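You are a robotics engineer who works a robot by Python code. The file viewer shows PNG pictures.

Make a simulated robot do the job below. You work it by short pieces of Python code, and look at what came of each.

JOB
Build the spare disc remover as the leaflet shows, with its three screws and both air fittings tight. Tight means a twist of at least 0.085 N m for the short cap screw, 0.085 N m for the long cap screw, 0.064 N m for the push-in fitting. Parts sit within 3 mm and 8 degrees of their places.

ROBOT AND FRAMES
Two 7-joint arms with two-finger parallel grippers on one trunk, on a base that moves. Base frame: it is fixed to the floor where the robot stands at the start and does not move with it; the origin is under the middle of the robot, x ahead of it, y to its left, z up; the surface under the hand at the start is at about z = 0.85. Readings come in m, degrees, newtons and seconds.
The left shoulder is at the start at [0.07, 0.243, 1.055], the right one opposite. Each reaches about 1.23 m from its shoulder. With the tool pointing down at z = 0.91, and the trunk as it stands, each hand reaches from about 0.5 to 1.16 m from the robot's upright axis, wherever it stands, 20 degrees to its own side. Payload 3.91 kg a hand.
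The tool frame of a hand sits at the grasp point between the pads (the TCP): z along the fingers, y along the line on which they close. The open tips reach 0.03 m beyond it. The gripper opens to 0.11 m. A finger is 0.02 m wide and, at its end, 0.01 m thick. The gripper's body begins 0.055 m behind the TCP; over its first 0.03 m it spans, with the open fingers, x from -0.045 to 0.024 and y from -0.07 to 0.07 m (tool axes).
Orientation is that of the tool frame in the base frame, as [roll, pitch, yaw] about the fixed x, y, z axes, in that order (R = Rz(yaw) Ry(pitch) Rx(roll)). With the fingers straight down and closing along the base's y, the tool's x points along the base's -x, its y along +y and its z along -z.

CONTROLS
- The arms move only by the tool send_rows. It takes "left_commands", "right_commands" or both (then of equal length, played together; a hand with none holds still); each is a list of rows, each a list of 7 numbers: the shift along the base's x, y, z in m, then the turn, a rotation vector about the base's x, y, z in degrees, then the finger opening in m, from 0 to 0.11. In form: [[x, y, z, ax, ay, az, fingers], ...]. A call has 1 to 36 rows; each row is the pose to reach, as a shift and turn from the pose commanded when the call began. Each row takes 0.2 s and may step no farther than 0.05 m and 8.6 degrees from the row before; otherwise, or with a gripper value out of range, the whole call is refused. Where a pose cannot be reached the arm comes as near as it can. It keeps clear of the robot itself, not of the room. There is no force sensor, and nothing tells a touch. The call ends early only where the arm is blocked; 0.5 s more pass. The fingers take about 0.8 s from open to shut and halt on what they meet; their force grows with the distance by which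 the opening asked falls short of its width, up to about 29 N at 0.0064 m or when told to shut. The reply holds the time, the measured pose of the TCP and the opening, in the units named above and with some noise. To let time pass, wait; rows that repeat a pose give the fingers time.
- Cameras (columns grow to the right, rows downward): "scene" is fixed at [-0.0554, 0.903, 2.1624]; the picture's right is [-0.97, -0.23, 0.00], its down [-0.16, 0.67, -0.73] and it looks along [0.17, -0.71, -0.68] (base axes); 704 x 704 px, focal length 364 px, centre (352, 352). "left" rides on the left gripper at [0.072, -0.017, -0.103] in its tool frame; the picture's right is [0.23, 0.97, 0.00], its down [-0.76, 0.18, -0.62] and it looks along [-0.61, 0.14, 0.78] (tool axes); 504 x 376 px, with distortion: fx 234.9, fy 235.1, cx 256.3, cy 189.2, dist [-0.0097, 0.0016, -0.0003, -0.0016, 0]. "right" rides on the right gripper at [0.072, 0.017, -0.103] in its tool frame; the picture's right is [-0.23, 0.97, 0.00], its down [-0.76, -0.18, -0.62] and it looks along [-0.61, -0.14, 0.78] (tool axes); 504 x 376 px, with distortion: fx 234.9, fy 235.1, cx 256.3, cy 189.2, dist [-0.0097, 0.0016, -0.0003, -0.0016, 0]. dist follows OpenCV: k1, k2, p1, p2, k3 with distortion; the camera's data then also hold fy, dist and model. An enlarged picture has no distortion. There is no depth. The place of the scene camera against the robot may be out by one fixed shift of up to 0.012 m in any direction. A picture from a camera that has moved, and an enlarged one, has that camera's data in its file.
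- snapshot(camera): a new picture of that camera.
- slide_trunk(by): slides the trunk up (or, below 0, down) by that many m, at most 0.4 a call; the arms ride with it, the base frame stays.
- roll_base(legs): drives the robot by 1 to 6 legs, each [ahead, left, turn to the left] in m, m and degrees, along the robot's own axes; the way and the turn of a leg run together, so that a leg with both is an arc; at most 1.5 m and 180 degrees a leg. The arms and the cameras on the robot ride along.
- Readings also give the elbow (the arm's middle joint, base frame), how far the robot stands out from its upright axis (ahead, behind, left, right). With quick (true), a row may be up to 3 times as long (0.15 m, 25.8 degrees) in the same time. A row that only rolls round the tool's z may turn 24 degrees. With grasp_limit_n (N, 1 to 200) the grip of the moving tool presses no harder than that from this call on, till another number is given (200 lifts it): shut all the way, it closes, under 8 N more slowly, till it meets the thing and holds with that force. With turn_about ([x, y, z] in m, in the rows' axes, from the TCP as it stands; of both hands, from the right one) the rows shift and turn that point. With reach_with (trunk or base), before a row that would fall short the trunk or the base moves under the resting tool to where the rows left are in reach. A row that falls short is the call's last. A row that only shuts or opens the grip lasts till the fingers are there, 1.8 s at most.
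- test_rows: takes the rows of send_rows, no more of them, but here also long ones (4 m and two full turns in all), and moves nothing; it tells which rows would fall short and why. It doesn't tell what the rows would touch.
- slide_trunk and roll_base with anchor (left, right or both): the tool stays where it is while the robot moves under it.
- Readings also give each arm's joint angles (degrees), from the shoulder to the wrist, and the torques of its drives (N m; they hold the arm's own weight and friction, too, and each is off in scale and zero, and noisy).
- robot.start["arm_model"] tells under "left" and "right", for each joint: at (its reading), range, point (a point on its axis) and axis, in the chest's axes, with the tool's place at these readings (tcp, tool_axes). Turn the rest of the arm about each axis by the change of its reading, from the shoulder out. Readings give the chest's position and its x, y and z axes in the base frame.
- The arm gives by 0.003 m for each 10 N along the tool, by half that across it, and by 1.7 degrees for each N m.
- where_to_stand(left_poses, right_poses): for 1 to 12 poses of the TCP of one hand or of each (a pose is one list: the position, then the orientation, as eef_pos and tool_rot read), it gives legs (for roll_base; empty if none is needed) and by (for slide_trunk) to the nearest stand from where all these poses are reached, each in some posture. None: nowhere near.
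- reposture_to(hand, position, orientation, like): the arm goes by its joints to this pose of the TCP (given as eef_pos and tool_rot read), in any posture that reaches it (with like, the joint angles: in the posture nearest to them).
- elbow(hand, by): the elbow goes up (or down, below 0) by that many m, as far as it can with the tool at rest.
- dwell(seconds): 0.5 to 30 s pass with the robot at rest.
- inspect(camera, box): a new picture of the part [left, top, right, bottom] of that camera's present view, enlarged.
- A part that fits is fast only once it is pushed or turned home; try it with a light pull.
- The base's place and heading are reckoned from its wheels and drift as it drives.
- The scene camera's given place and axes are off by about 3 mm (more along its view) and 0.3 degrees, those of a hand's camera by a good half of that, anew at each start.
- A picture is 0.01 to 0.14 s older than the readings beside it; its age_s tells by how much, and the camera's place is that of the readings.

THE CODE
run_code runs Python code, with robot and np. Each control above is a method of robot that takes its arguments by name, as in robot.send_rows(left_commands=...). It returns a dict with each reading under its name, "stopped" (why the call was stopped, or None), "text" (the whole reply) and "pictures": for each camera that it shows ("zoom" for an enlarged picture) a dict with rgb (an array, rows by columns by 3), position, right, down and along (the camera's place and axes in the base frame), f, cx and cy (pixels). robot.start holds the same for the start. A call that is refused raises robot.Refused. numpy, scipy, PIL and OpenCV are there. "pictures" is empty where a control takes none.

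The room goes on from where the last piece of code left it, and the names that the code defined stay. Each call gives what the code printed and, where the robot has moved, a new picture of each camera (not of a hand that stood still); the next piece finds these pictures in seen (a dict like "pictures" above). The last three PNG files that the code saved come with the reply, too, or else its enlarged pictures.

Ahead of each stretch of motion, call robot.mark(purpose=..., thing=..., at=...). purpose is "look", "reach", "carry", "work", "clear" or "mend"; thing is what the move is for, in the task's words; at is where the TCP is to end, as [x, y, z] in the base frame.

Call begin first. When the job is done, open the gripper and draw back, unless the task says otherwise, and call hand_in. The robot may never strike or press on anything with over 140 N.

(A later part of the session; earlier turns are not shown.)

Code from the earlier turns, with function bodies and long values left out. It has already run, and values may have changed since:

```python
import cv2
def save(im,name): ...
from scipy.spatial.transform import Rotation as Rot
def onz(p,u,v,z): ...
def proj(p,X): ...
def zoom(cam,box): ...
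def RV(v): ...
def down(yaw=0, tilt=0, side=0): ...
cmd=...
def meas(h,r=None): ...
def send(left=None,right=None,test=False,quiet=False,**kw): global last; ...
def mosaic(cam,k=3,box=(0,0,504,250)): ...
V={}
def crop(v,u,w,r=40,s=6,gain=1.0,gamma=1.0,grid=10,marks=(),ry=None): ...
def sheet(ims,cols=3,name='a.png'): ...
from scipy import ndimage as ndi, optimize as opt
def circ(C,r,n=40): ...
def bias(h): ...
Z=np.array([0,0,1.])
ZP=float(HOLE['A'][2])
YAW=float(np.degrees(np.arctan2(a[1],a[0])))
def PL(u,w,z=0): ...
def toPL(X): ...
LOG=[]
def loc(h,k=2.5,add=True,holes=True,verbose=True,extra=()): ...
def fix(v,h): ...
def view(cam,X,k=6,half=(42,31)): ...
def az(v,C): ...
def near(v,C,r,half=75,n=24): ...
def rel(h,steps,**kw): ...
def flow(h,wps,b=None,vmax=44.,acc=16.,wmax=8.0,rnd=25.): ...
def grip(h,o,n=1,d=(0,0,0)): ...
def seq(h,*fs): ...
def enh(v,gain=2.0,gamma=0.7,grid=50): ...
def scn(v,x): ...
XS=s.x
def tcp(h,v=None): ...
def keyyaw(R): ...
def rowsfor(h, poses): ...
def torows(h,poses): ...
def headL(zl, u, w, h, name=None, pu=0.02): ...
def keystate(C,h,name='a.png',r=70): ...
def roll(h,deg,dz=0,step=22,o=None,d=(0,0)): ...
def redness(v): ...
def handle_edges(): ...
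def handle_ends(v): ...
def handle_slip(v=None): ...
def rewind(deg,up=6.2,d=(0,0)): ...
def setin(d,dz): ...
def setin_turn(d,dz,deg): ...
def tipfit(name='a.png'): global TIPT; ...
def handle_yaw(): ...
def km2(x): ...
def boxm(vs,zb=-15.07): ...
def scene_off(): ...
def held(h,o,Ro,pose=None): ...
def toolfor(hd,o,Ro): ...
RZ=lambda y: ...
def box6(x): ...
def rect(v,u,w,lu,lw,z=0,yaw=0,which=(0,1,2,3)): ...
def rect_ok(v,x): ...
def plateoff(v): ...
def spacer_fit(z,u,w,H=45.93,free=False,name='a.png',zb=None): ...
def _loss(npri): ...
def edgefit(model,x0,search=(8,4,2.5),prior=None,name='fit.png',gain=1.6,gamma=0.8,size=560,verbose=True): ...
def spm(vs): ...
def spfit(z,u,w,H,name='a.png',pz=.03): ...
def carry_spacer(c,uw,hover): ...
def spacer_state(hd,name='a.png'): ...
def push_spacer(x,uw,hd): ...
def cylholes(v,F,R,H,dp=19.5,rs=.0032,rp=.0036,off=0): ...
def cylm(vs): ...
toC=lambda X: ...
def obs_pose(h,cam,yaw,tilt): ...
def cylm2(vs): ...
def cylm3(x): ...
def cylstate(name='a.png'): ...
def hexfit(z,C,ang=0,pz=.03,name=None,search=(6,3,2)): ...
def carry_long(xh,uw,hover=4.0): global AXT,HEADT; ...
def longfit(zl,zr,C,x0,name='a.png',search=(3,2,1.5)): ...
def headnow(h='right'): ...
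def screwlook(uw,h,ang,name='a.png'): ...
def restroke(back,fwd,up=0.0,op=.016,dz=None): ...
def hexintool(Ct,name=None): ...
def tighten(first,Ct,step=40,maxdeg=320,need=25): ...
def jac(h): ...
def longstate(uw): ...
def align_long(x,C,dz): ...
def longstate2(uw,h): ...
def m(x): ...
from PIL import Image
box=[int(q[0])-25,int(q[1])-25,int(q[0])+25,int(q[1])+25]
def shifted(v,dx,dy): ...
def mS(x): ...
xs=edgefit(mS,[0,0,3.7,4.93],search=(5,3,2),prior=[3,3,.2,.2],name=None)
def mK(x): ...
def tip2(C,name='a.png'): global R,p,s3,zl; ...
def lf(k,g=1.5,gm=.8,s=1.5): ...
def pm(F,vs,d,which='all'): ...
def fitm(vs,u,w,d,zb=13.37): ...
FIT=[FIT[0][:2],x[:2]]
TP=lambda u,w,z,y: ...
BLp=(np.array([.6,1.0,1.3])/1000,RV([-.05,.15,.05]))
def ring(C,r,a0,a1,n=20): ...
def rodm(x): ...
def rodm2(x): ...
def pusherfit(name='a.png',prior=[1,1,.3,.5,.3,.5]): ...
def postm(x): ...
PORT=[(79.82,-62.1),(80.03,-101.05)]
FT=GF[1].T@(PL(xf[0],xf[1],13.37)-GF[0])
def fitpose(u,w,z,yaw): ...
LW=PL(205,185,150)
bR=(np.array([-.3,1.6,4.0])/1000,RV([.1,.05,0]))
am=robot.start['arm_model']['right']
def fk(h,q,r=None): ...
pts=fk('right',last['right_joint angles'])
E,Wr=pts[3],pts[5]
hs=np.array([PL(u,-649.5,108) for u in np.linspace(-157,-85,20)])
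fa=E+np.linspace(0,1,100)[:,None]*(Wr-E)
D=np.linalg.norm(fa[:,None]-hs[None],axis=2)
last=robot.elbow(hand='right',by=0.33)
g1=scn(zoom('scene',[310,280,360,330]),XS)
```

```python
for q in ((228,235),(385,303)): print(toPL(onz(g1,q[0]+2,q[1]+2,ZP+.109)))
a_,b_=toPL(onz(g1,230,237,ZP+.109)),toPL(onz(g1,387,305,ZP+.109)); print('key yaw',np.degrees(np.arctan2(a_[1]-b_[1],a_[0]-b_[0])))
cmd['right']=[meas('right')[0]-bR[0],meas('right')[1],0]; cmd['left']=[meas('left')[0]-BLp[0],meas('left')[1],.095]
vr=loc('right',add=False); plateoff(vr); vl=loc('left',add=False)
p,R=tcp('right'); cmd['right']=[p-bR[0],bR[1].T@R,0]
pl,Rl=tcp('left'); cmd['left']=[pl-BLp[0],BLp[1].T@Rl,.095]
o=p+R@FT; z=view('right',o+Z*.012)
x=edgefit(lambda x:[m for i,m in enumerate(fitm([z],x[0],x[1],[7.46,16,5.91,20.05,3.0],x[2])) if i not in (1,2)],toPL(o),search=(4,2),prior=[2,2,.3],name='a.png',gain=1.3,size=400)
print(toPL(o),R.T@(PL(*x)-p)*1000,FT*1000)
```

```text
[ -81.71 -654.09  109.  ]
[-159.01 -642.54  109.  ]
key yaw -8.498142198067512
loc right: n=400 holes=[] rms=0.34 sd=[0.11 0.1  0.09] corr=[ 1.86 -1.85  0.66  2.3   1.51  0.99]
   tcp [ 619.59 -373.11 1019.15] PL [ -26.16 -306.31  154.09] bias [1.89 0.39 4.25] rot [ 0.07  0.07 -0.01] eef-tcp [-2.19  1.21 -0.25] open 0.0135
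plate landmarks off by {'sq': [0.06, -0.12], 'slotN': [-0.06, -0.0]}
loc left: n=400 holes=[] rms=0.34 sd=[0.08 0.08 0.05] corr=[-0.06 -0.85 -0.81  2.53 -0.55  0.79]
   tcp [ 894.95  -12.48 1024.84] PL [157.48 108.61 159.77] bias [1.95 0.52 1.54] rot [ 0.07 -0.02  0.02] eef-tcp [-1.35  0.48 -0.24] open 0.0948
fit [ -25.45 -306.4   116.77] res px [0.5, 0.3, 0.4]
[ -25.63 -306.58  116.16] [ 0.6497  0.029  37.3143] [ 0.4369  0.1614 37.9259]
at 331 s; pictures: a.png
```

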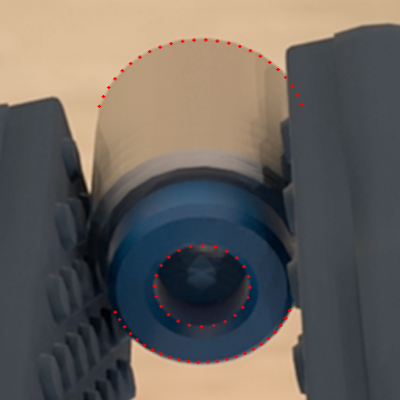

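```python
FT=np.array([.00055,.0001,.0376])
pa=flow('left',[(LW,down(YAW+40),.095)],BLp)
pb=flow('right',[(PL(30,-190,170),down(YAW+215),0),(*fitpose(PORT[0][0],PORT[0][1]-3,122,240),0),(*fitpose(*PORT[0],96,240),0,14)],bR,rnd=30)
r=send(left=pa,right=pb,test=True); assert 'every row' in r['text']
robot.mark(purpose='carry',thing='push-in fitting',at=fitpose(*PORT[0],90,240)[0].tolist())
send(left=pa,right=pb,quiet=True)
def arm(h='right'): print(h,last[h+'_joint angles'],'elbow',toPL(np.array(last[h+'_elbow'])).round(0),[l.split(': ')[1] for l in last['text'].split('\n') if h+' joints allow' in l])
arm()
def fitlook(name='a.png',pz=.3):
    v=loc('right'); plateoff(v); p,R=tcp('right'); o=p+R@FT; z=view('right',o+Z*.012)
    x=edgefit(lambda x:[m for i,m in enumerate(fitm([z],x[0],x[1],[7.46,16,5.91,20.05,3.0],x[2])) if i not in (1,2)],toPL(o),search=(4,2),prior=[2,2,pz],name=name,gain=1.3,size=400)
    print('   from grip',toPL(o),'in tool',(R.T@(PL(*x)-p)*1000).round(2),'open',last['right_opening'],'tq7',last['right_joint torques'][-1]); return x
x=fitlook()
s2=scn(zoom('scene',box),XS); s3=shifted(s2,xs[0],xs[1])
save(crop(s3,*proj(s3,PL(80,-62,95)),70,4,1.0,1,0,marks=[proj(s3,circ(PL(*PORT[0],85.1),.00375,12))]),'b.png')
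```

```text
every row is in reach
right [119.4, 38.2, -115.3, 102.2, 110.5, -79.8, -169.4] elbow [-135. -515.  405.] ['[350.0, 0.0]']
loc right: n=400 holes=[] rms=0.24 sd=[0.06 0.09 0.06] corr=[ 2.62 -0.17  0.28  1.92  2.55  0.18]
   tcp [ 778.62 -160.47  998.25] PL [ 78.88 -62.44 133.18] bias [-0.84  1.82  3.58] rot [-0.11  0.22 -0.14] eef-tcp [-1.42  1.57  0.75] open 0.0135
plate landmarks off by {'sq': [0.08, -0.04], 'slotF': [-0.01, -0.09]}
fit [ 79.33 -62.    95.95] res px [0.4, 0.3, 0.7]
   from grip [ 79.17 -62.18  95.58] in tool [ 0.78  0.15 37.23] open 0.0135 tq7 0.1
at 334 s; pictures: scene, right, left, a.png, b.png
```

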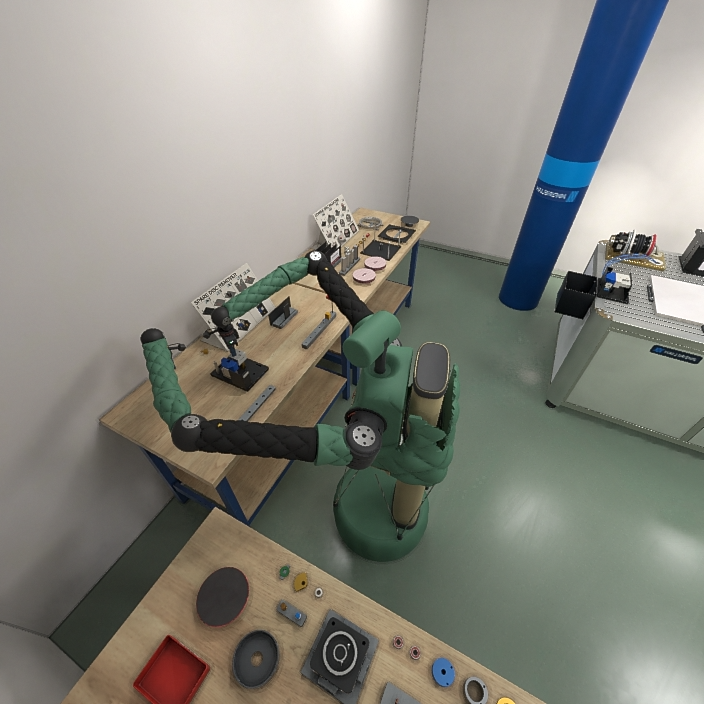

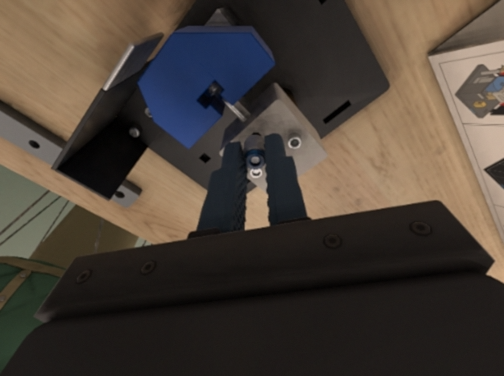

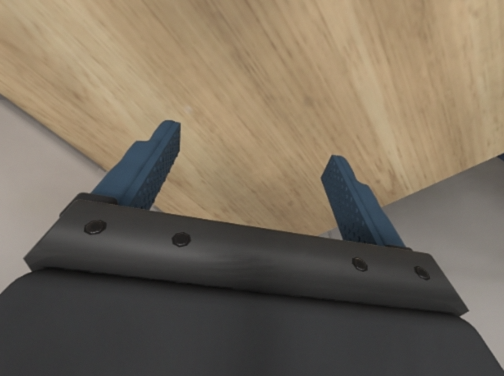

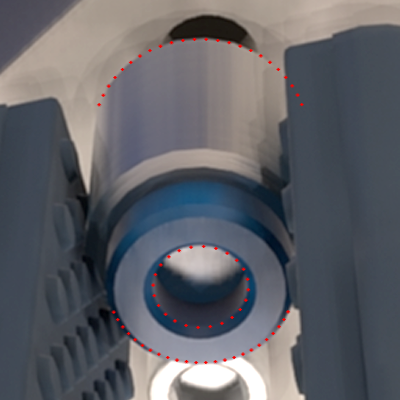

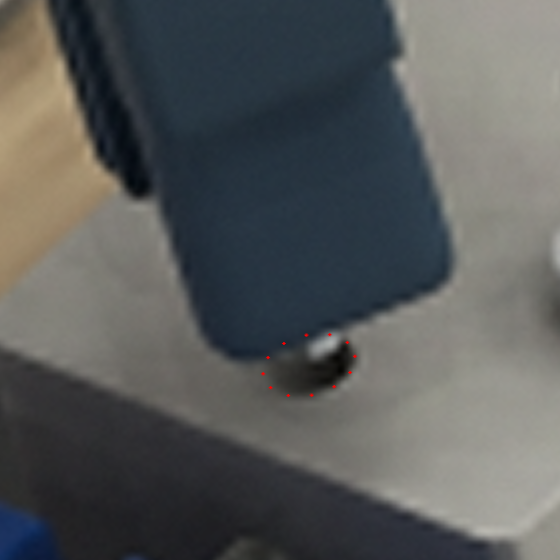

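```python
z=view('right',PL(*PORT[0],85.1)); edgefit(lambda x:[near(z,PL(x[0],x[1],85.1),.00375,60)],PORT[0],search=(4,2),name=None)
FT=np.array([.0007,.00012,.0374])
send(right=rel('right',[(.55,-.1,-1.5,1),(.55,-.1,-4.5,1),(.55,-.1,-7.3,1)]),quiet=True)
x=fitlook()
```

```text
fit [ 79.81 -62.36] res px [0.1]
loc right: n=400 holes=[] rms=0.25 sd=[0.06 0.1  0.06] corr=[ 2.04  0.11  0.97  2.69  1.4  -0.49]
   tcp [ 779.14 -160.91  991.53] PL [ 79.5  -62.74 126.46] bias [-0.83  1.61  4.16] rot [-0.08  0.15 -0.16] eef-tcp [-1.34  0.71 -1.03] open 0.0135
plate landmarks off by {'sq': [0.07, -0.04], 'slotF': [-0.03, -0.07]}
fit [ 80.19 -62.03  89.32] res px [0.1, 0.4, 0.8]
   from grip [ 79.92 -62.32  89.06] in tool [ 1.09  0.21 37.13] open 0.0135 tq7 0.07
at 335 s; pictures: scene, right, a.png
```

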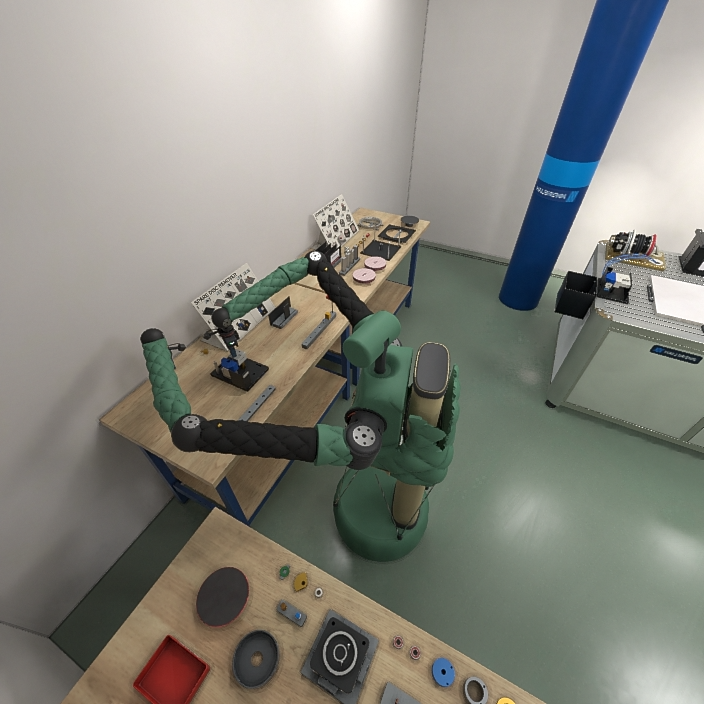

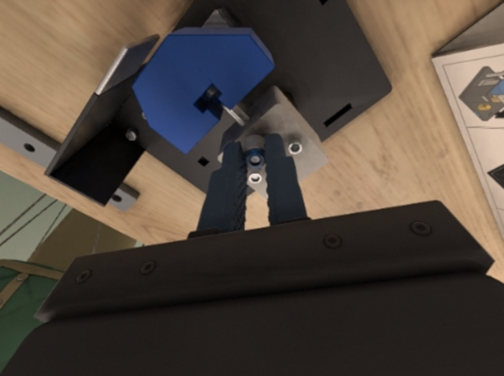

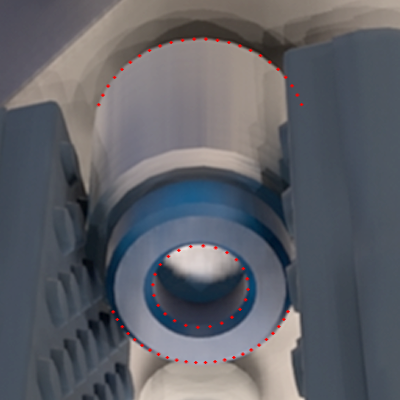

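```python
robot.mark(purpose='work',thing='push-in fitting',at=fitpose(*PORT[0],85.1,240)[0].tolist())
send(right=rel('right',[(-.1,0,-2,1)]),quiet=True)
x=fitlook()
```

```text
loc right: n=400 holes=[] rms=0.25 sd=[0.06 0.09 0.06] corr=[ 2.    0.09  0.98  2.59  1.52 -0.28]
   tcp [ 779.13 -160.92  991.53] PL [ 79.48 -62.75 126.46] bias [-0.75  1.58  6.16] rot [-0.08  0.14 -0.16] eef-tcp [-1.33  0.72 -1.03] open 0.0135
plate landmarks off by {'sq': [0.07, -0.06], 'slotF': [0.01, -0.07]}
fit [ 80.19 -62.03  89.34] res px [0.1, 0.4, 0.7]
   from grip [ 79.91 -62.33  89.06] in tool [ 1.11  0.21 37.11] open 0.0135 tq7 0.2
at 335 s; pictures: scene, a.png
```

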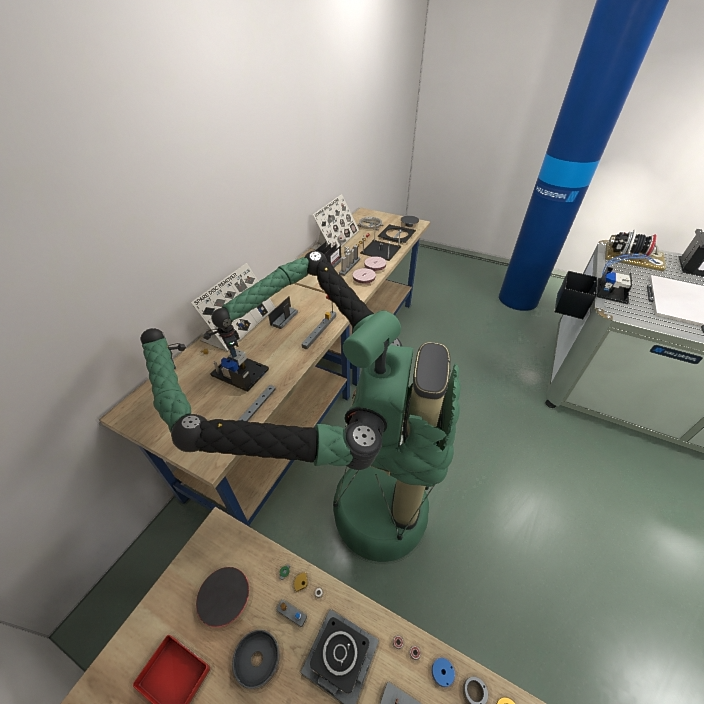

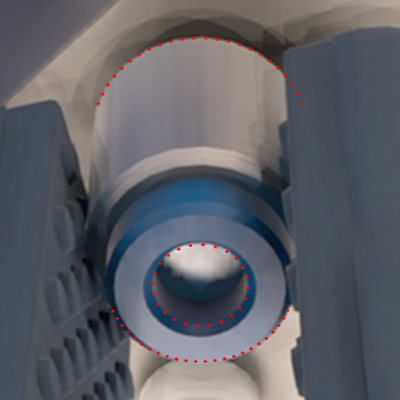

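```python
send(right=roll('right',325,0.3),quiet=True); arm()
x=fitlook()
```

```text
right [130.6, 32.2, -132.3, 102.4, 120.6, -67.6, 150.0] elbow [-169. -479.  490.] ['[30.0, -330.0]']
loc right: n=400 holes=[] rms=0.42 sd=[0.09 0.1  0.05] corr=[ 1.72  0.29  0.27 -2.13  2.61  1.73]
   tcp [ 779.4  -161.01  990.35] PL [ 79.77 -62.78 125.28] bias [-0.47  1.48  4.68] rot [ 0.24 -0.09  0.  ] eef-tcp [-1.5  -0.19 -0.55] open 0.0135
plate landmarks off by {'sq': [0.13, 0.01], 'slotE': [0.0, -0.09], 'slotN': [-0.05, 0.06]}
fit [ 79.93 -61.96  88.05] res px [0.1, 0.2, 0.4]
   from grip [ 79.9  -61.96  87.89] in tool [ 0.69  0.15 37.23] open 0.0135 tq7 0.16
at 339 s; pictures: scene, right, a.png
```

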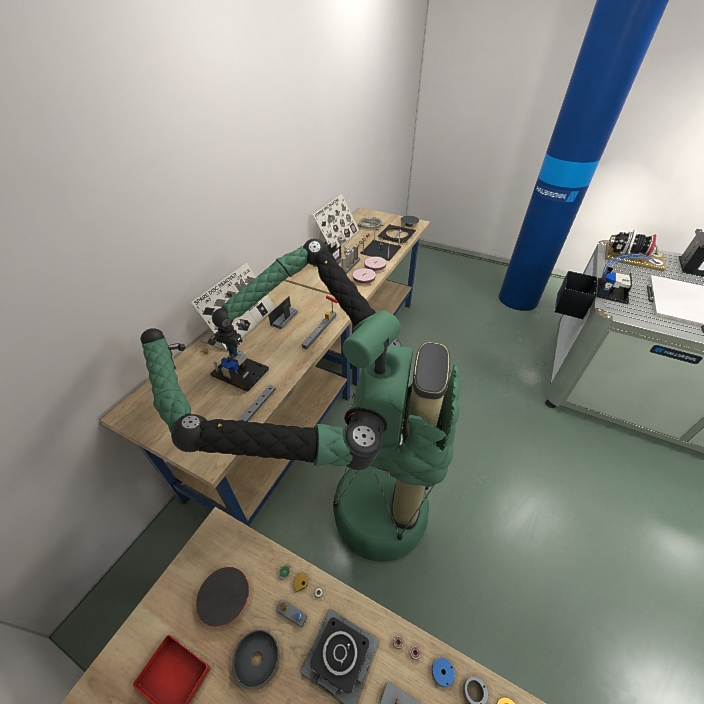

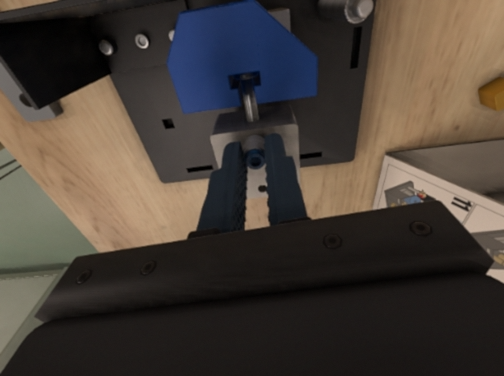

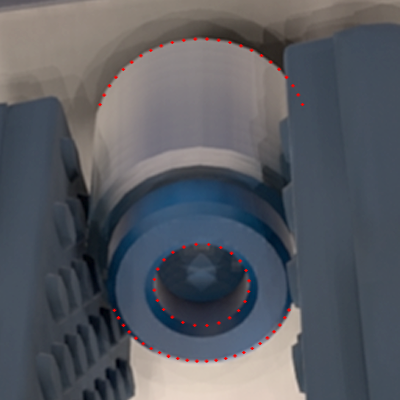

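```python
import time
def tq7(n=60):
    t=time.time(); v=[];c=[]
    for i in range(n):
        r=robot.snapshot(camera='right'); v.append(r['right_joint torques'][-1] if 'right_joint torques' in r else np.nan)
    v=np.array(v); print('tq7 mean %.3f sd %.3f +-%.3f'%(v.mean(),v.std(),v.std()/np.sqrt(n)),'clock',r.get('clock'),'real',round(time.time()-t,1)); return v.mean()
print(robot.snapshot(camera='right').keys())
tq7(40)
Image.fromarray(seen['scene']['rgb']).resize((64,64)).save('a.png')
```

```text
dict_keys(['stopped', 'text', 'taken', 'pictures'])
tq7 mean nan sd nan +-nan clock None real 12.9
at 339 s; pictures: a.png
```

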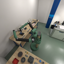

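```python
for i,l in enumerate(LOG):
    if l[0]=='right' and i>=44 and abs(toPL(l[1])[1])<110:
        print(i,toPL(l[1]).round(1),'yaw',round(keyyaw(l[2]),1),'rot',Rot.from_matrix(l[2]@l[4].T).as_rotvec(degrees=True).round(2))
r=robot.test_rows(right_commands=[[0,0,0,0,0,0,0]]); print(r.keys())
Image.fromarray(seen['scene']['rgb']).resize((64,64)).save('a.png')
```

```text
45 [ -0.2   0.5 153.6] yaw -119.8 rot [0.18 0.27 0.05]
47 [ -0.4   0.4 151.9] yaw -79.1 rot [-0.14  0.36  0.74]
49 [  0.    0.5 157.6] yaw -132.8 rot [0.06 0.37 0.05]
51 [ -0.2   0.7 152. ] yaw -133.1 rot [ 0.1   0.42 -0.25]
53 [ -0.8  -0.3 150.4] yaw -79.8 rot [0.21 0.23 0.07]
55 [ -0.3   0.1 156. ] yaw -132.9 rot [0.22 0.13 0.01]
57 [ -0.9   0.4 149.3] yaw -79.8 rot [0.14 0.32 0.05]
59 [ -1.3   0.5 154.8] yaw -133.1 rot [ 0.3   0.13 -0.23]
61 [ -1.1  -0.  148.4] yaw -79.6 rot [0.02 0.18 0.24]
63 [ -0.5  -0.4 154.4] yaw -133.1 rot [ 0.16  0.27 -0.2 ]
65 [ -1.    0.9 147.1] yaw -76.3 rot [0.11 0.01 0.61]
67 [ -1.3   0.8 147. ] yaw -84.9 rot [-0.01  0.04  1.02]
69 [ -2.7   1.4 168.8] yaw -77.1 rot [ 0.13 -0.01 -0.2 ]
71 [ -0.4 -70.4 178.3] yaw 0.5 rot [-0.09 -0.03  0.26]
94 [ 80.4 -82.2 100. ] yaw 90.0 rot [ 0.18 -0.08 -0.05]
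96 [ 79.9 -81.7  92.9] yaw 89.9 rot [ 0.15 -0.11 -0.09]
100 [ 98.6 -79.3 215.4] yaw -120.3 rot [-0.04  0.34 -0.19]
101 [ 98.3 -81.5 203.1] yaw -120.4 rot [ 0.03  0.37 -0.22]
102 [ 97.9 -80.1 130.2] yaw -120.3 rot [-0.    0.35 -0.21]
103 [ 98.3 -80.8 119.9] yaw -120.4 rot [ 0.01  0.36 -0.22]
105 [ 97.9 -80.5 118.9] yaw -80.2 rot [-0.02  0.41 -0.07]
106 [ 97.9 -80.7 117.4] yaw -79.9 rot [-0.29  0.2   0.24]
107 [ 97.9 -80.6 116.6] yaw -80.2 rot [-0.12  0.25 -0.11]
108 [ 97.9 -80.6 116.1] yaw -80.1 rot [-0.16  0.25  0.08]
110 [ 97.8 -81.  116.1] yaw 0.4 rot [-0.23  0.09  0.5 ]
111 [ 97.6 -81.  115.6] yaw -0.0 rot [-0.26 -0.14  0.09]
112 [ 97.8 -80.6 115.5] yaw -0.1 rot [-0.11  0.03  0.03]
116 [ 62.4 -82.2 214.9] yaw -120.0 rot [0.1  0.35 0.1 ]
118 [ 61.8 -81.9 214.2] yaw -120.0 rot [-0.1   0.37  0.08]
119 [ 61.6 -81.6 202.3] yaw -120.0 rot [-0.13  0.42  0.09]
120 [ 60.8 -82.1 131.4] yaw -120.0 rot [-0.17  0.35  0.1 ]
121 [ 61.8 -81.8 119.9] yaw -119.9 rot [0.27 0.28 0.05]
122 [ 62.  -81.8 116.9] yaw -79.7 rot [-0.22  0.08  0.32]
123 [ 62.  -81.  116.4] yaw -79.4 rot [0.07 0.31 0.56]
127 [  98.4 -103.9  241. ] yaw 55.1 rot [ 0.14  0.06 -0.02]
129 [ 98.7 -81.3 233. ] yaw 131.6 rot [ 0.2   0.17 -0.21]
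131 [ 97.4 -80.4 227.7] yaw 131.8 rot [0.23 0.01 0.  ]
133 [ 97.4 -79.5 227.1] yaw 43.9 rot [-0.21 -0.31  0.03]
135 [ 61.6 -81.4 232.8] yaw -155.7 rot [ 0.23  0.21 -0.17]
137 [ 63.1 -81.9 231.8] yaw -155.8 rot [ 0.27  0.26 -0.27]
139 [ 63.2 -82.4 227.6] yaw -155.8 rot [ 0.29  0.2  -0.28]
141 [ 62.7 -81.6 225.9] yaw -77.4 rot [-0.02  0.3   0.15]
143 [ 63.2 -81.4 242.8] yaw -68.6 rot [ 0.04  0.22 -0.03]
157 [ 78.9 -62.4 133.2] yaw -120.1 rot [-0.11  0.22 -0.14]
158 [ 79.5 -62.7 126.5] yaw -120.2 rot [-0.08  0.15 -0.16]
159 [ 79.5 -62.8 126.5] yaw -120.2 rot [-0.08  0.14 -0.16]
160 [ 79.8 -62.8 125.3] yaw -85.0 rot [ 0.24 -0.09  0.  ]
dict_keys(['stopped', 'text', 'every row is in reach', 'pictures'])
at 339 s; pictures: scene, a.png
```

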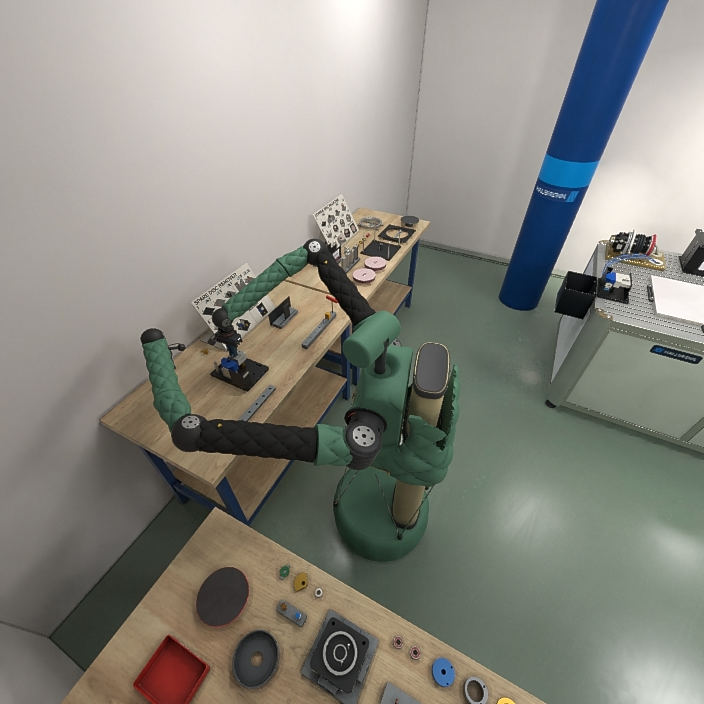

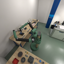

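```python
TQ0=[0.16]
restroke(325,325,1.0,op=.021); TQ0.append(last['right_joint torques'][-1])
restroke(325,325,0,op=.021); TQ0.append(last['right_joint torques'][-1]); arm()
x=fitlook(pz=1.5); print(TQ0)
```

```text
grip 0.0135 0.0135
grip 0.0135 0.0135
right [127.3, 34.2, -127.6, 102.4, 116.9, -71.1, 152.2] elbow [-154. -490.  466.] ['[30.0, -330.0]']
loc right: n=400 holes=[] rms=0.31 sd=[0.09 0.1  0.05] corr=[ 0.03 -0.4   1.71  0.89  2.36  4.51]
   tcp [ 779.21 -161.48  987.86] PL [ 79.69 -63.28 122.79] bias [-0.66  1.02  3.  ] rot [-0.16 -0.14  0.09] eef-tcp [-0.31 -0.02  0.04] open 0.0135
plate landmarks off by {'sq': [0.12, 0.03], 'slotE': [-0.07, -0.06], 'slotN': [-0.07, 0.06]}
fit [ 79.86 -62.01  86.09] res px [0.1, 0.2, 0.3]
   from grip [ 79.91 -62.7   85.39] in tool [ 1.4   0.13 36.7 ] open 0.0135 tq7 0.05
[0.16, 0.05, 0.05]
at 355 s; pictures: scene, a.png
```

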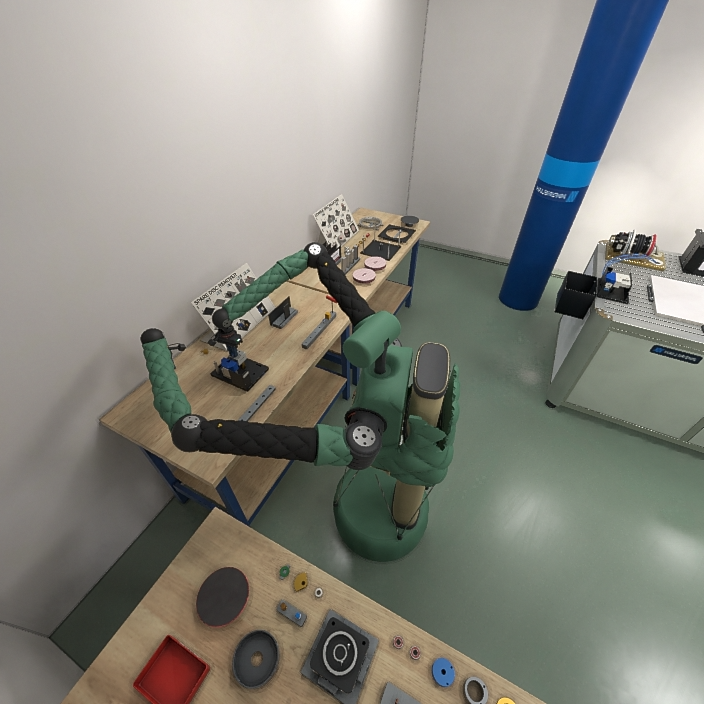

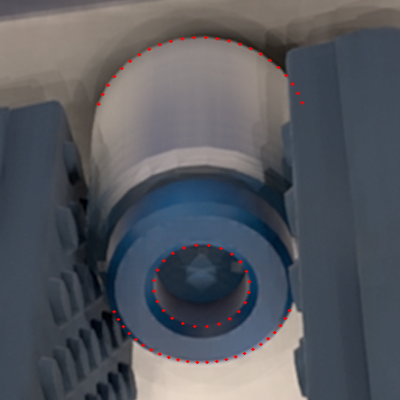

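```python
def regrip(back,d,op=.021):
    send(right=seq('right',lambda:grip('right',op,1,d),lambda:roll('right',-back),lambda:grip('right',0,1)),quiet=True)
regrip(325,(.1,.7,.9))
send(right=roll('right',325,-.9),quiet=True); TQ0.append(last['right_joint torques'][-1])
x=fitlook(pz=1.5); print(TQ0)
```

```text
loc right: n=400 holes=[] rms=0.30 sd=[0.09 0.09 0.04] corr=[ 0.54  0.96  0.59  0.28 -0.51  8.31]
   tcp [ 779.55 -160.29  988.51] PL [ 79.75 -62.04 123.44] bias [-0.58  1.55  3.65] rot [0.27 0.05 0.41] eef-tcp [-2.65 -0.31 -0.91] open 0.0135
plate landmarks off by {'sq': [0.12, 0.03]}
fit [ 79.99 -60.63  87.85] res px [1.7, 0.3, 0.3]
   from grip [ 79.78 -61.22  86.05] in tool [ 1.27  0.39 35.6 ] open 0.0135 tq7 0.2
[0.16, 0.05, 0.05, 0.2]
at 363 s; pictures: scene, a.png
```

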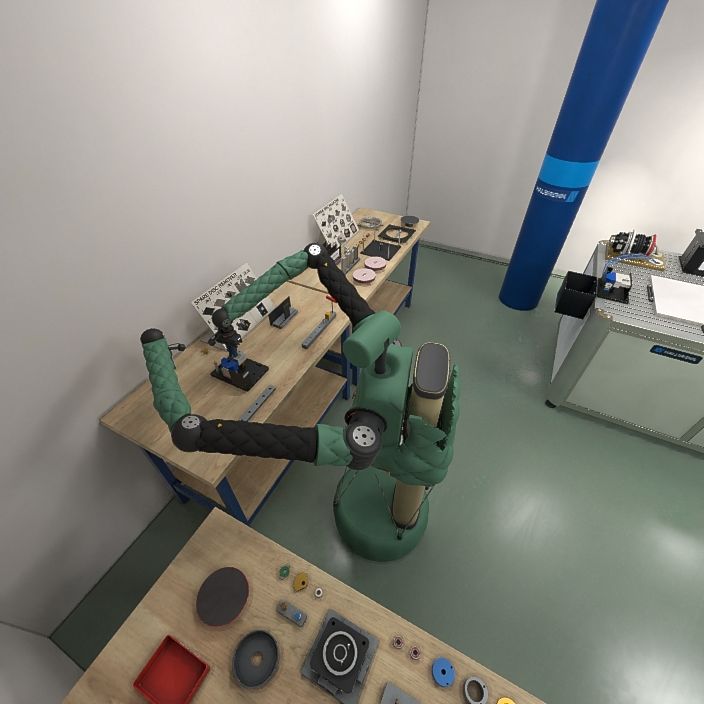

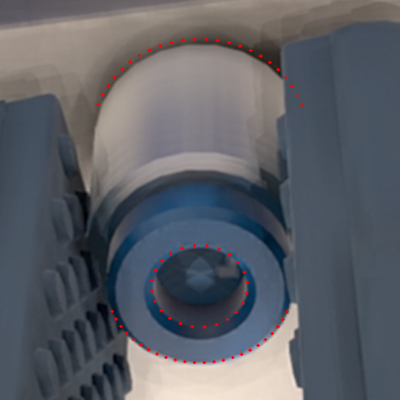

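```python
def fitheight(P,z0,name='a.png'):
    z=view('right',PL(*P,z0+12))
    return edgefit(lambda x:[m for i,m in enumerate(fitm([z],x[0],x[1],[7.46,16,5.91,20.05,3.0],x[2])) if i not in (1,2)],[*P,z0],search=(6,3,2),prior=[.2,.1,2],name=name,gain=1.3,size=400)
x=fitheight((79.88,-62.02),85.3)
regrip(325,(0,0,0))
def steps(n,step=22.5,first=None):
    T=[];ims=[]
    for i in range(n):
        send(right=roll('right',first if (first and i==0) else step,-.02,step=23),quiet=True); T.append(last['right_joint torques'][-1])
        z=zoom('right',[214,125,298,187]); ims.append(crop(z,245,170,110,1.0,1.5,.8,0))
        print(i,T[-1],last['right_opening'],last['right_joint angles'][-1],last['clock'])
    sheet(ims,5); return T
T1=steps(10)
```

```text
fit [ 79.86 -62.01  85.84] res px [0.0, 0.1, 0.4]
0 -0.02 0.0134 -143.8 368.8
1 0.17 0.0134 -121.8 369.4
2 0.12 0.0134 -99.4 370.0
3 0.14 0.0134 -77.1 370.6
4 0.14 0.0133 -55.1 371.2
5 0.09 0.0134 -32.8 371.9
6 0.14 0.0134 -10.6 372.6
7 0.17 0.0134 11.8 373.3
8 0.16 0.0134 33.6 373.9
9 0.03 0.0134 55.6 374.5
at 374 s; pictures: scene, right, a.png
```

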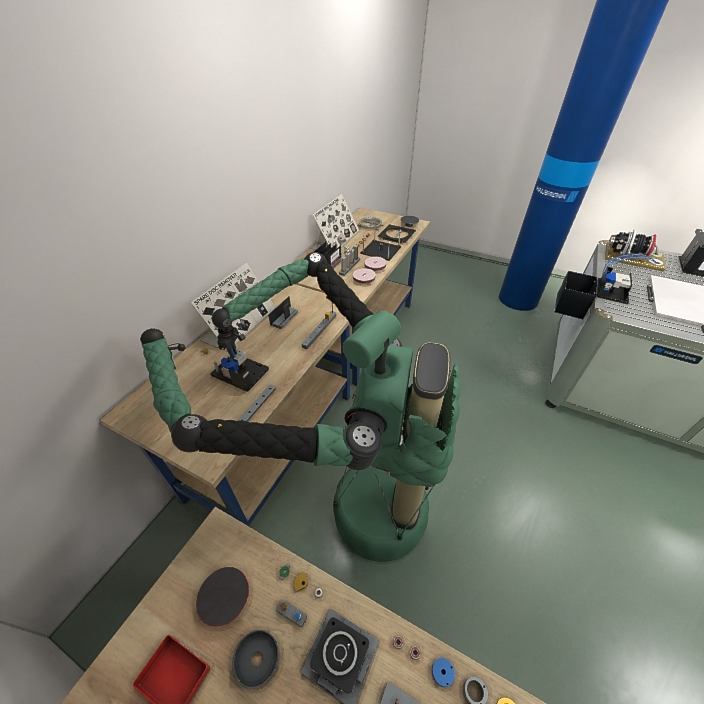

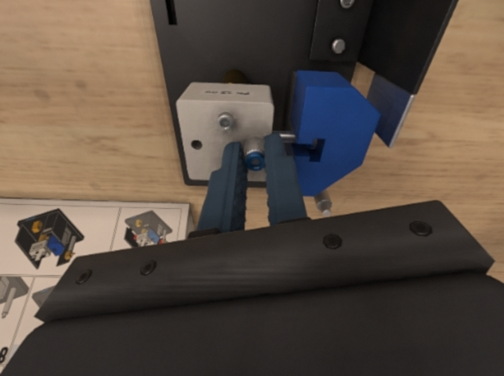

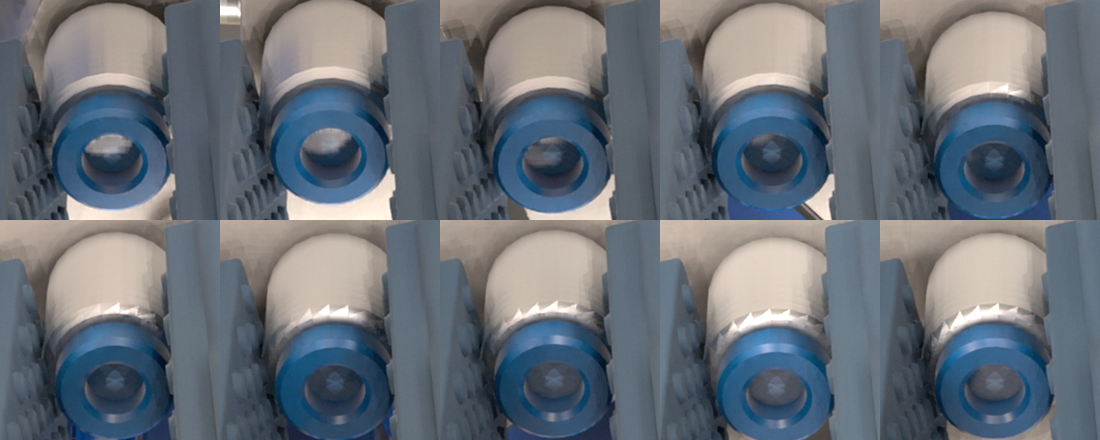

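```python
v=loc('right'); plateoff(v)
x=fitheight((79.88,-62.02),85.5,'b.png')
def unwrap(P,zb,z=None):
    z=z or view('right',PL(*P,zb+12)); a0=az(z,PL(*P,zb)); th=np.radians(a0+np.linspace(-75,75,601))
    prof=[(7.46,h) for h in np.linspace(8,15,40)]+[(7.46-t,15+t) for t in np.linspace(0,1.2,40)]
    X=np.array([[PL(*P,zb+h)+r/1000*np.array([np.cos(t),np.sin(t),0]) for t in th] for r,h in prof]); q=proj(z,X.reshape(-1,3)).reshape(len(prof),len(th),2).astype(np.float32)
    return cv2.remap(z['rgb'],q[...,0],q[...,1],cv2.INTER_CUBIC),a0-YAW,z
im,a0,zf=unwrap((79.88,-62.02),x[2]); print(a0)
save(np.vstack([cv2.resize(np.clip(im*1.4,0,255).astype(np.uint8),None,fx=1.5,fy=2)]),'a.png')
save(crop(zf,*proj(zf,PL(79.88,-62.02,99)),110,4,1.4,.9,0),'c.png')
```

```text
loc right: n=400 holes=[] rms=0.35 sd=[0.12 0.11 0.09] corr=[-1.08  0.84  0.74  0.07 -1.43  3.41]
   tcp [ 778.68 -160.39  988.43] PL [ 78.92 -62.35 123.36] bias [-1.45  1.45  3.76] rot [0.16 0.07 0.16] eef-tcp [-0.58  0.19 -0.53] open 0.0134
plate landmarks off by {}
fit [ 79.82 -62.02  85.49] res px [0.1, 0.3, 0.5]
182.35761816187372
at 374 s; pictures: b.png, a.png, c.png
```

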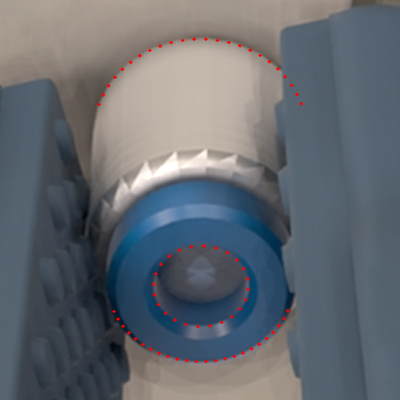

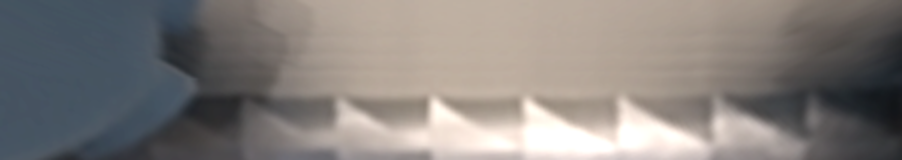

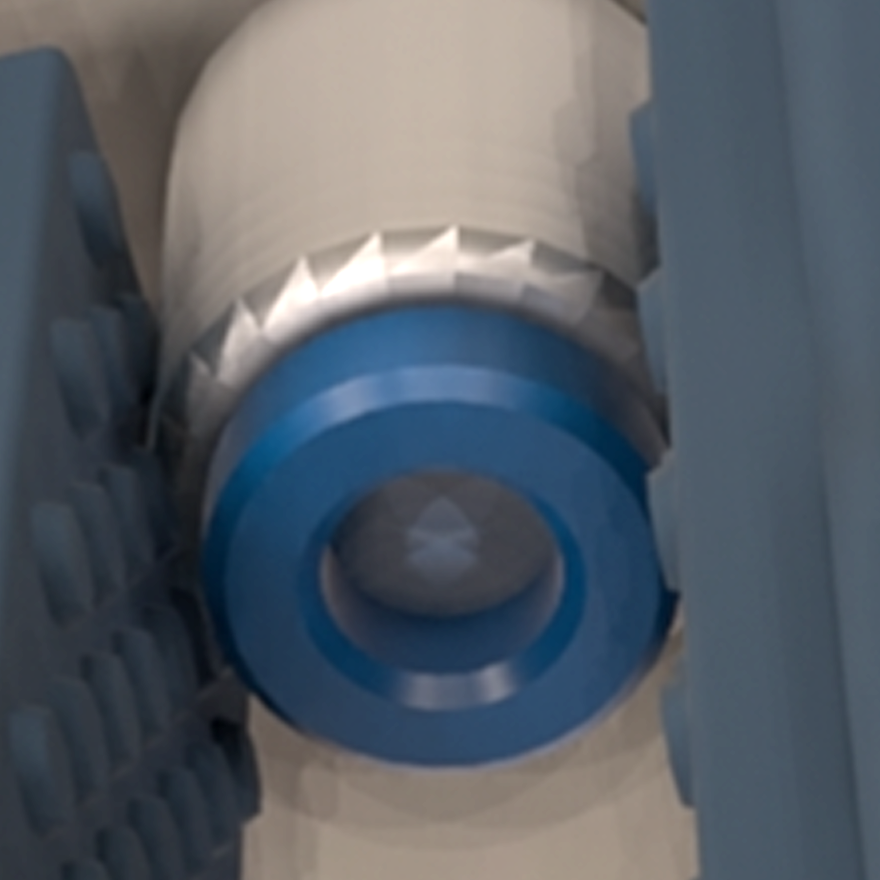

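```python
def phase(P,zb,show=None):
    loc('right',verbose=False,add=False); im,a0,z=unwrap(P,zb); g=np.log(im.astype(float).mean(2)+5)
    band=g[48:66].mean(0); d=ndi.gaussian_filter1d(band,2,order=1); th=np.linspace(-75,75,601)
    w=np.clip(d,0,None)**2*(np.abs(th)<40); c=(w*np.exp(2j*np.pi*th/15.65)).sum()
    ph=np.angle(c)/2/np.pi*15.65; return (a0+ph)%15.65,ph,abs(c)/w.sum(),im
P0=(79.88,-62.02); ims=[]
r0=phase(P0,85.45); print(np.round(r0[:3],2)); ims.append(r0[3])
for i in range(3):
    send(right=roll('right',8,0),quiet=True); r0=phase(P0,85.45); ims.append(r0[3]); T1.append(last['right_joint torques'][-1])
    print(np.round(r0[:3],2),T1[-1],last['right_joint angles'][-1])
save(cv2.resize(np.clip(np.vstack(ims)*1.4,0,255).astype(np.uint8),None,fx=1.5,fy=1.5),'a.png')
```

```text
[ 6.82 -3.41  0.93]
[7.49 4.44 0.9 ] 0.09 63.1
[ 7.76 -2.57  0.94] 0.01 71.0
[7.7  5.63 0.85] 0.12 79.0
at 376 s; pictures: scene, right, a.png
```

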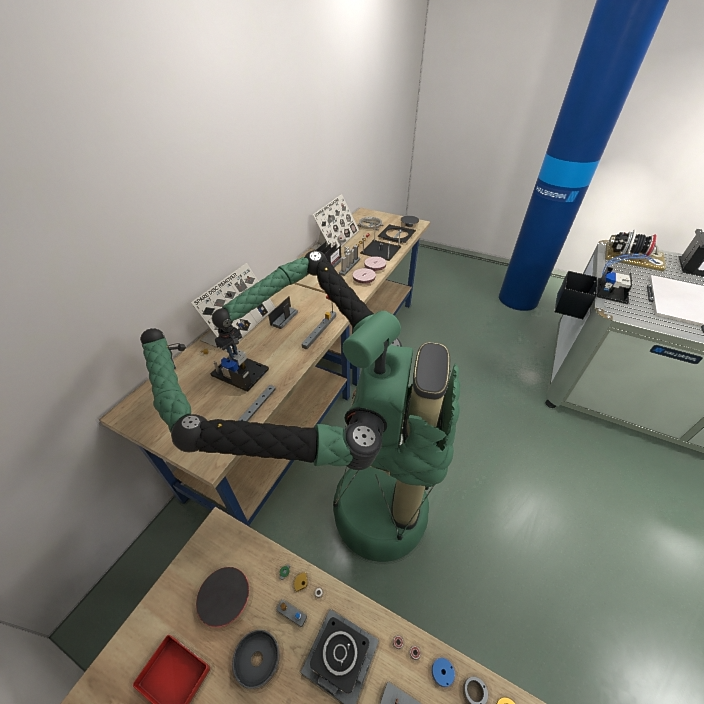

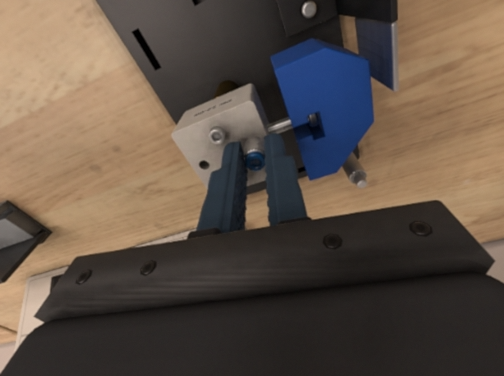

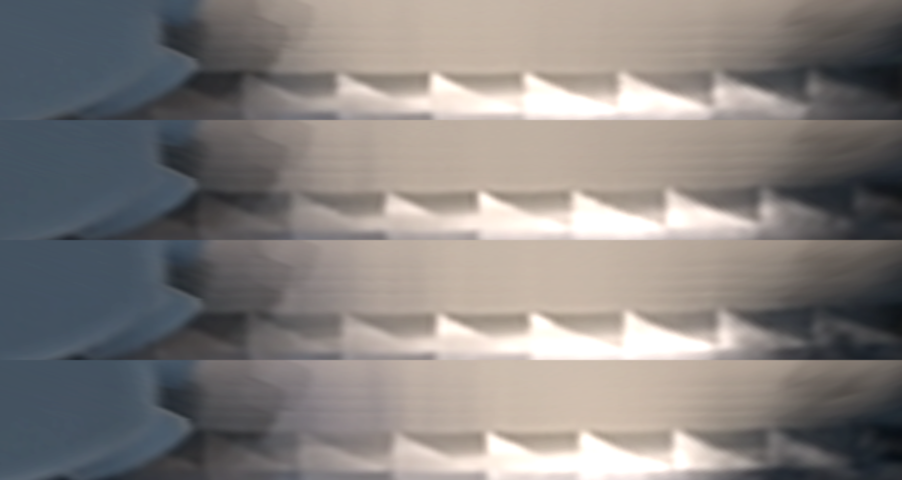

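```python
v=loc('right',verbose=False); z0=toPL(tcp('right')[0])[2]; b_0=bias('right')[0][2]
send(right=rel('right',[(0,0,-3,1),(0,0,-6.5,1)]),quiet=True)
v=loc('right'); plateoff(v); z1=toPL(tcp('right')[0])[2]
print('sank',round(z0-z1,2),'of 6.5 mm; force about',round((6.5-(z0-z1))/.3,1),'N',last['right_joint torques'])
x=fitheight(P0,85.5)
```

```text
loc right: n=400 holes=[] rms=0.27 sd=[0.08 0.1  0.07] corr=[ 0.43 -0.29  0.06 -0.89  2.08  0.95]
   tcp [ 778.78 -160.14  988.34] PL [ 78.96 -62.08 123.27] bias [-1.35  1.69 10.18] rot [ 0.27 -0.03 -0.08] eef-tcp [-0.68  0.04 -0.44] open 0.0134
plate landmarks off by {'slotN': [-0.04, 0.12]}
sank 0.04 of 6.5 mm; force about 21.5 N [30.49, -6.51, 11.98, -3.53, 0.39, -0.23, 0.17]
fit [ 79.81 -62.04  85.36] res px [0.1, 0.3, 0.5]
at 377 s; pictures: scene, a.png
```

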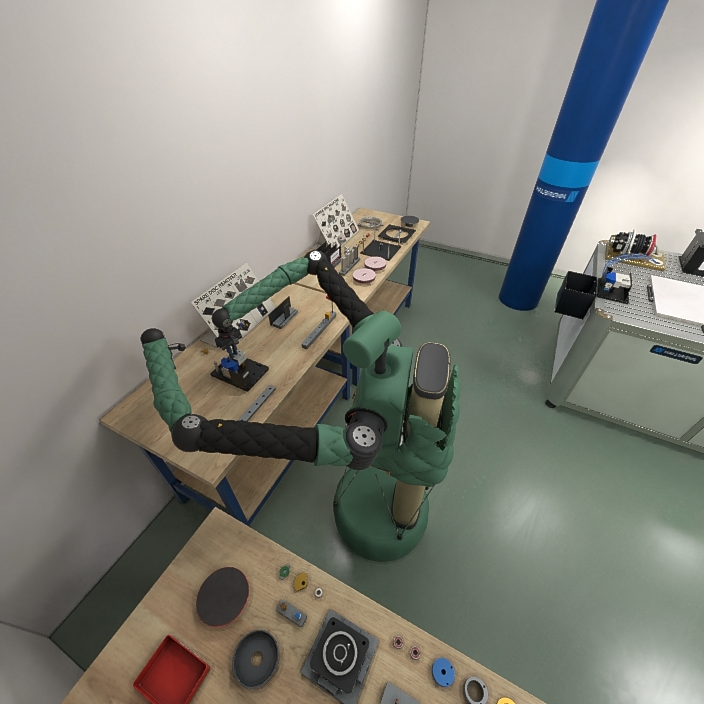

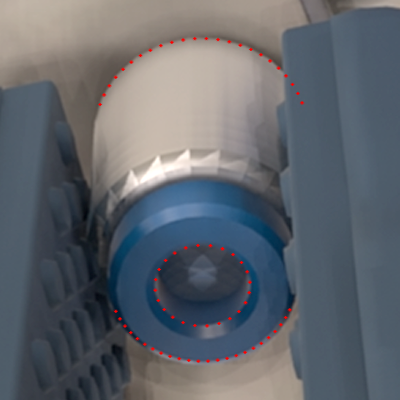

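```python
send(right=seq('right',lambda:rel('right',[(0,0,3.5,1),(0,0,6.5,1)]),lambda:roll('right',3,0,step=.8)),quiet=True)
print(last['right_joint torques'],last['right_joint angles'][-1])
v=loc('right'); r0=phase(P0,85.45); print(np.round(r0[:3],2))
Image.fromarray(seen['scene']['rgb']).resize((64,64)).save('a.png')
```

```text
[38.25, -4.03, 18.26, -8.57, 0.25, -0.11, 0.07] 81.5
loc right: n=400 holes=[] rms=0.26 sd=[0.07 0.1  0.07] corr=[-0.62  0.54  0.93 -2.47 -0.17  4.67]
   tcp [ 778.98 -160.11  988.38] PL [ 79.15 -62.   123.31] bias [-1.15  1.73  3.72] rot [0.16 0.17 0.52] eef-tcp [-0.68  0.01 -0.38] open 0.0134
[ 7.93 -6.78  0.8 ]
at 378 s; pictures: scene, a.png
```

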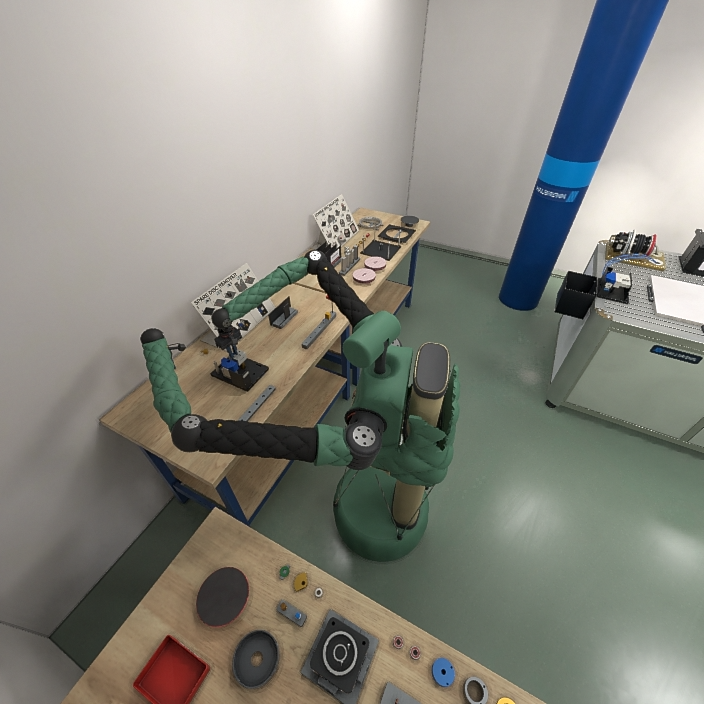

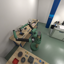

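```python
x=edgefit(lambda x:fitm([V['f2a']],x[0],x[1],[7.46,16,5.91,20.05,3.0]),FIT[1],search=(6,3,2),name=None); FIT[1]=x[:2]
R125=down(YAW+125); gF=PL(*FIT[1],51.2); p,R=tcp('right'); BRf=(np.array([.3,1.2,3.3])/1000,RV([.2,.05,.05]))
pb=seq('right',lambda:grip('right',.021,1),lambda:flow('right',[(p+Z*.045,None,.022,22),(PL(20,-230,185),down(YAW+35),.026),(PL(-75,-450,165),down(YAW+95),.026)],BRf,rnd=30,wmax=8.3))
r=send(right=pb,test=True); assert 'every row' in r['text']
robot.mark(purpose='reach',thing='push-in fitting',at=gF.tolist())
send(right=pb,quiet=True); arm(); vr=loc('right')
V['R3w']=fix(mosaic('right',3),'right'); save(enh(V['R3w'],1.3,.8),'a.png')
```

```text
fit [-120.93 -550.18] res px [0.5, 0.2, 0.2, 0.2, 1.0]
every row is in reach
right [126.6, 86.0, -108.1, 125.1, 102.3, -103.6, -41.4] elbow [-404. -816.  238.] ['[210.0, -130.0]']
loc right: n=400 holes=[] rms=0.23 sd=[0.07 0.15 0.08] corr=[ 0.85 -0.5   1.01  4.49 -1.66 -0.27]
   tcp [ 538.03 -501.87 1030.55] PL [ -75.43 -450.54  165.48] bias [-0.25  0.77  3.78] rot [ 0.29  0.23 -0.14] eef-tcp [-1.93  1.47 -0.85] open 0.0254
at 383 s; pictures: scene, right, a.png
```

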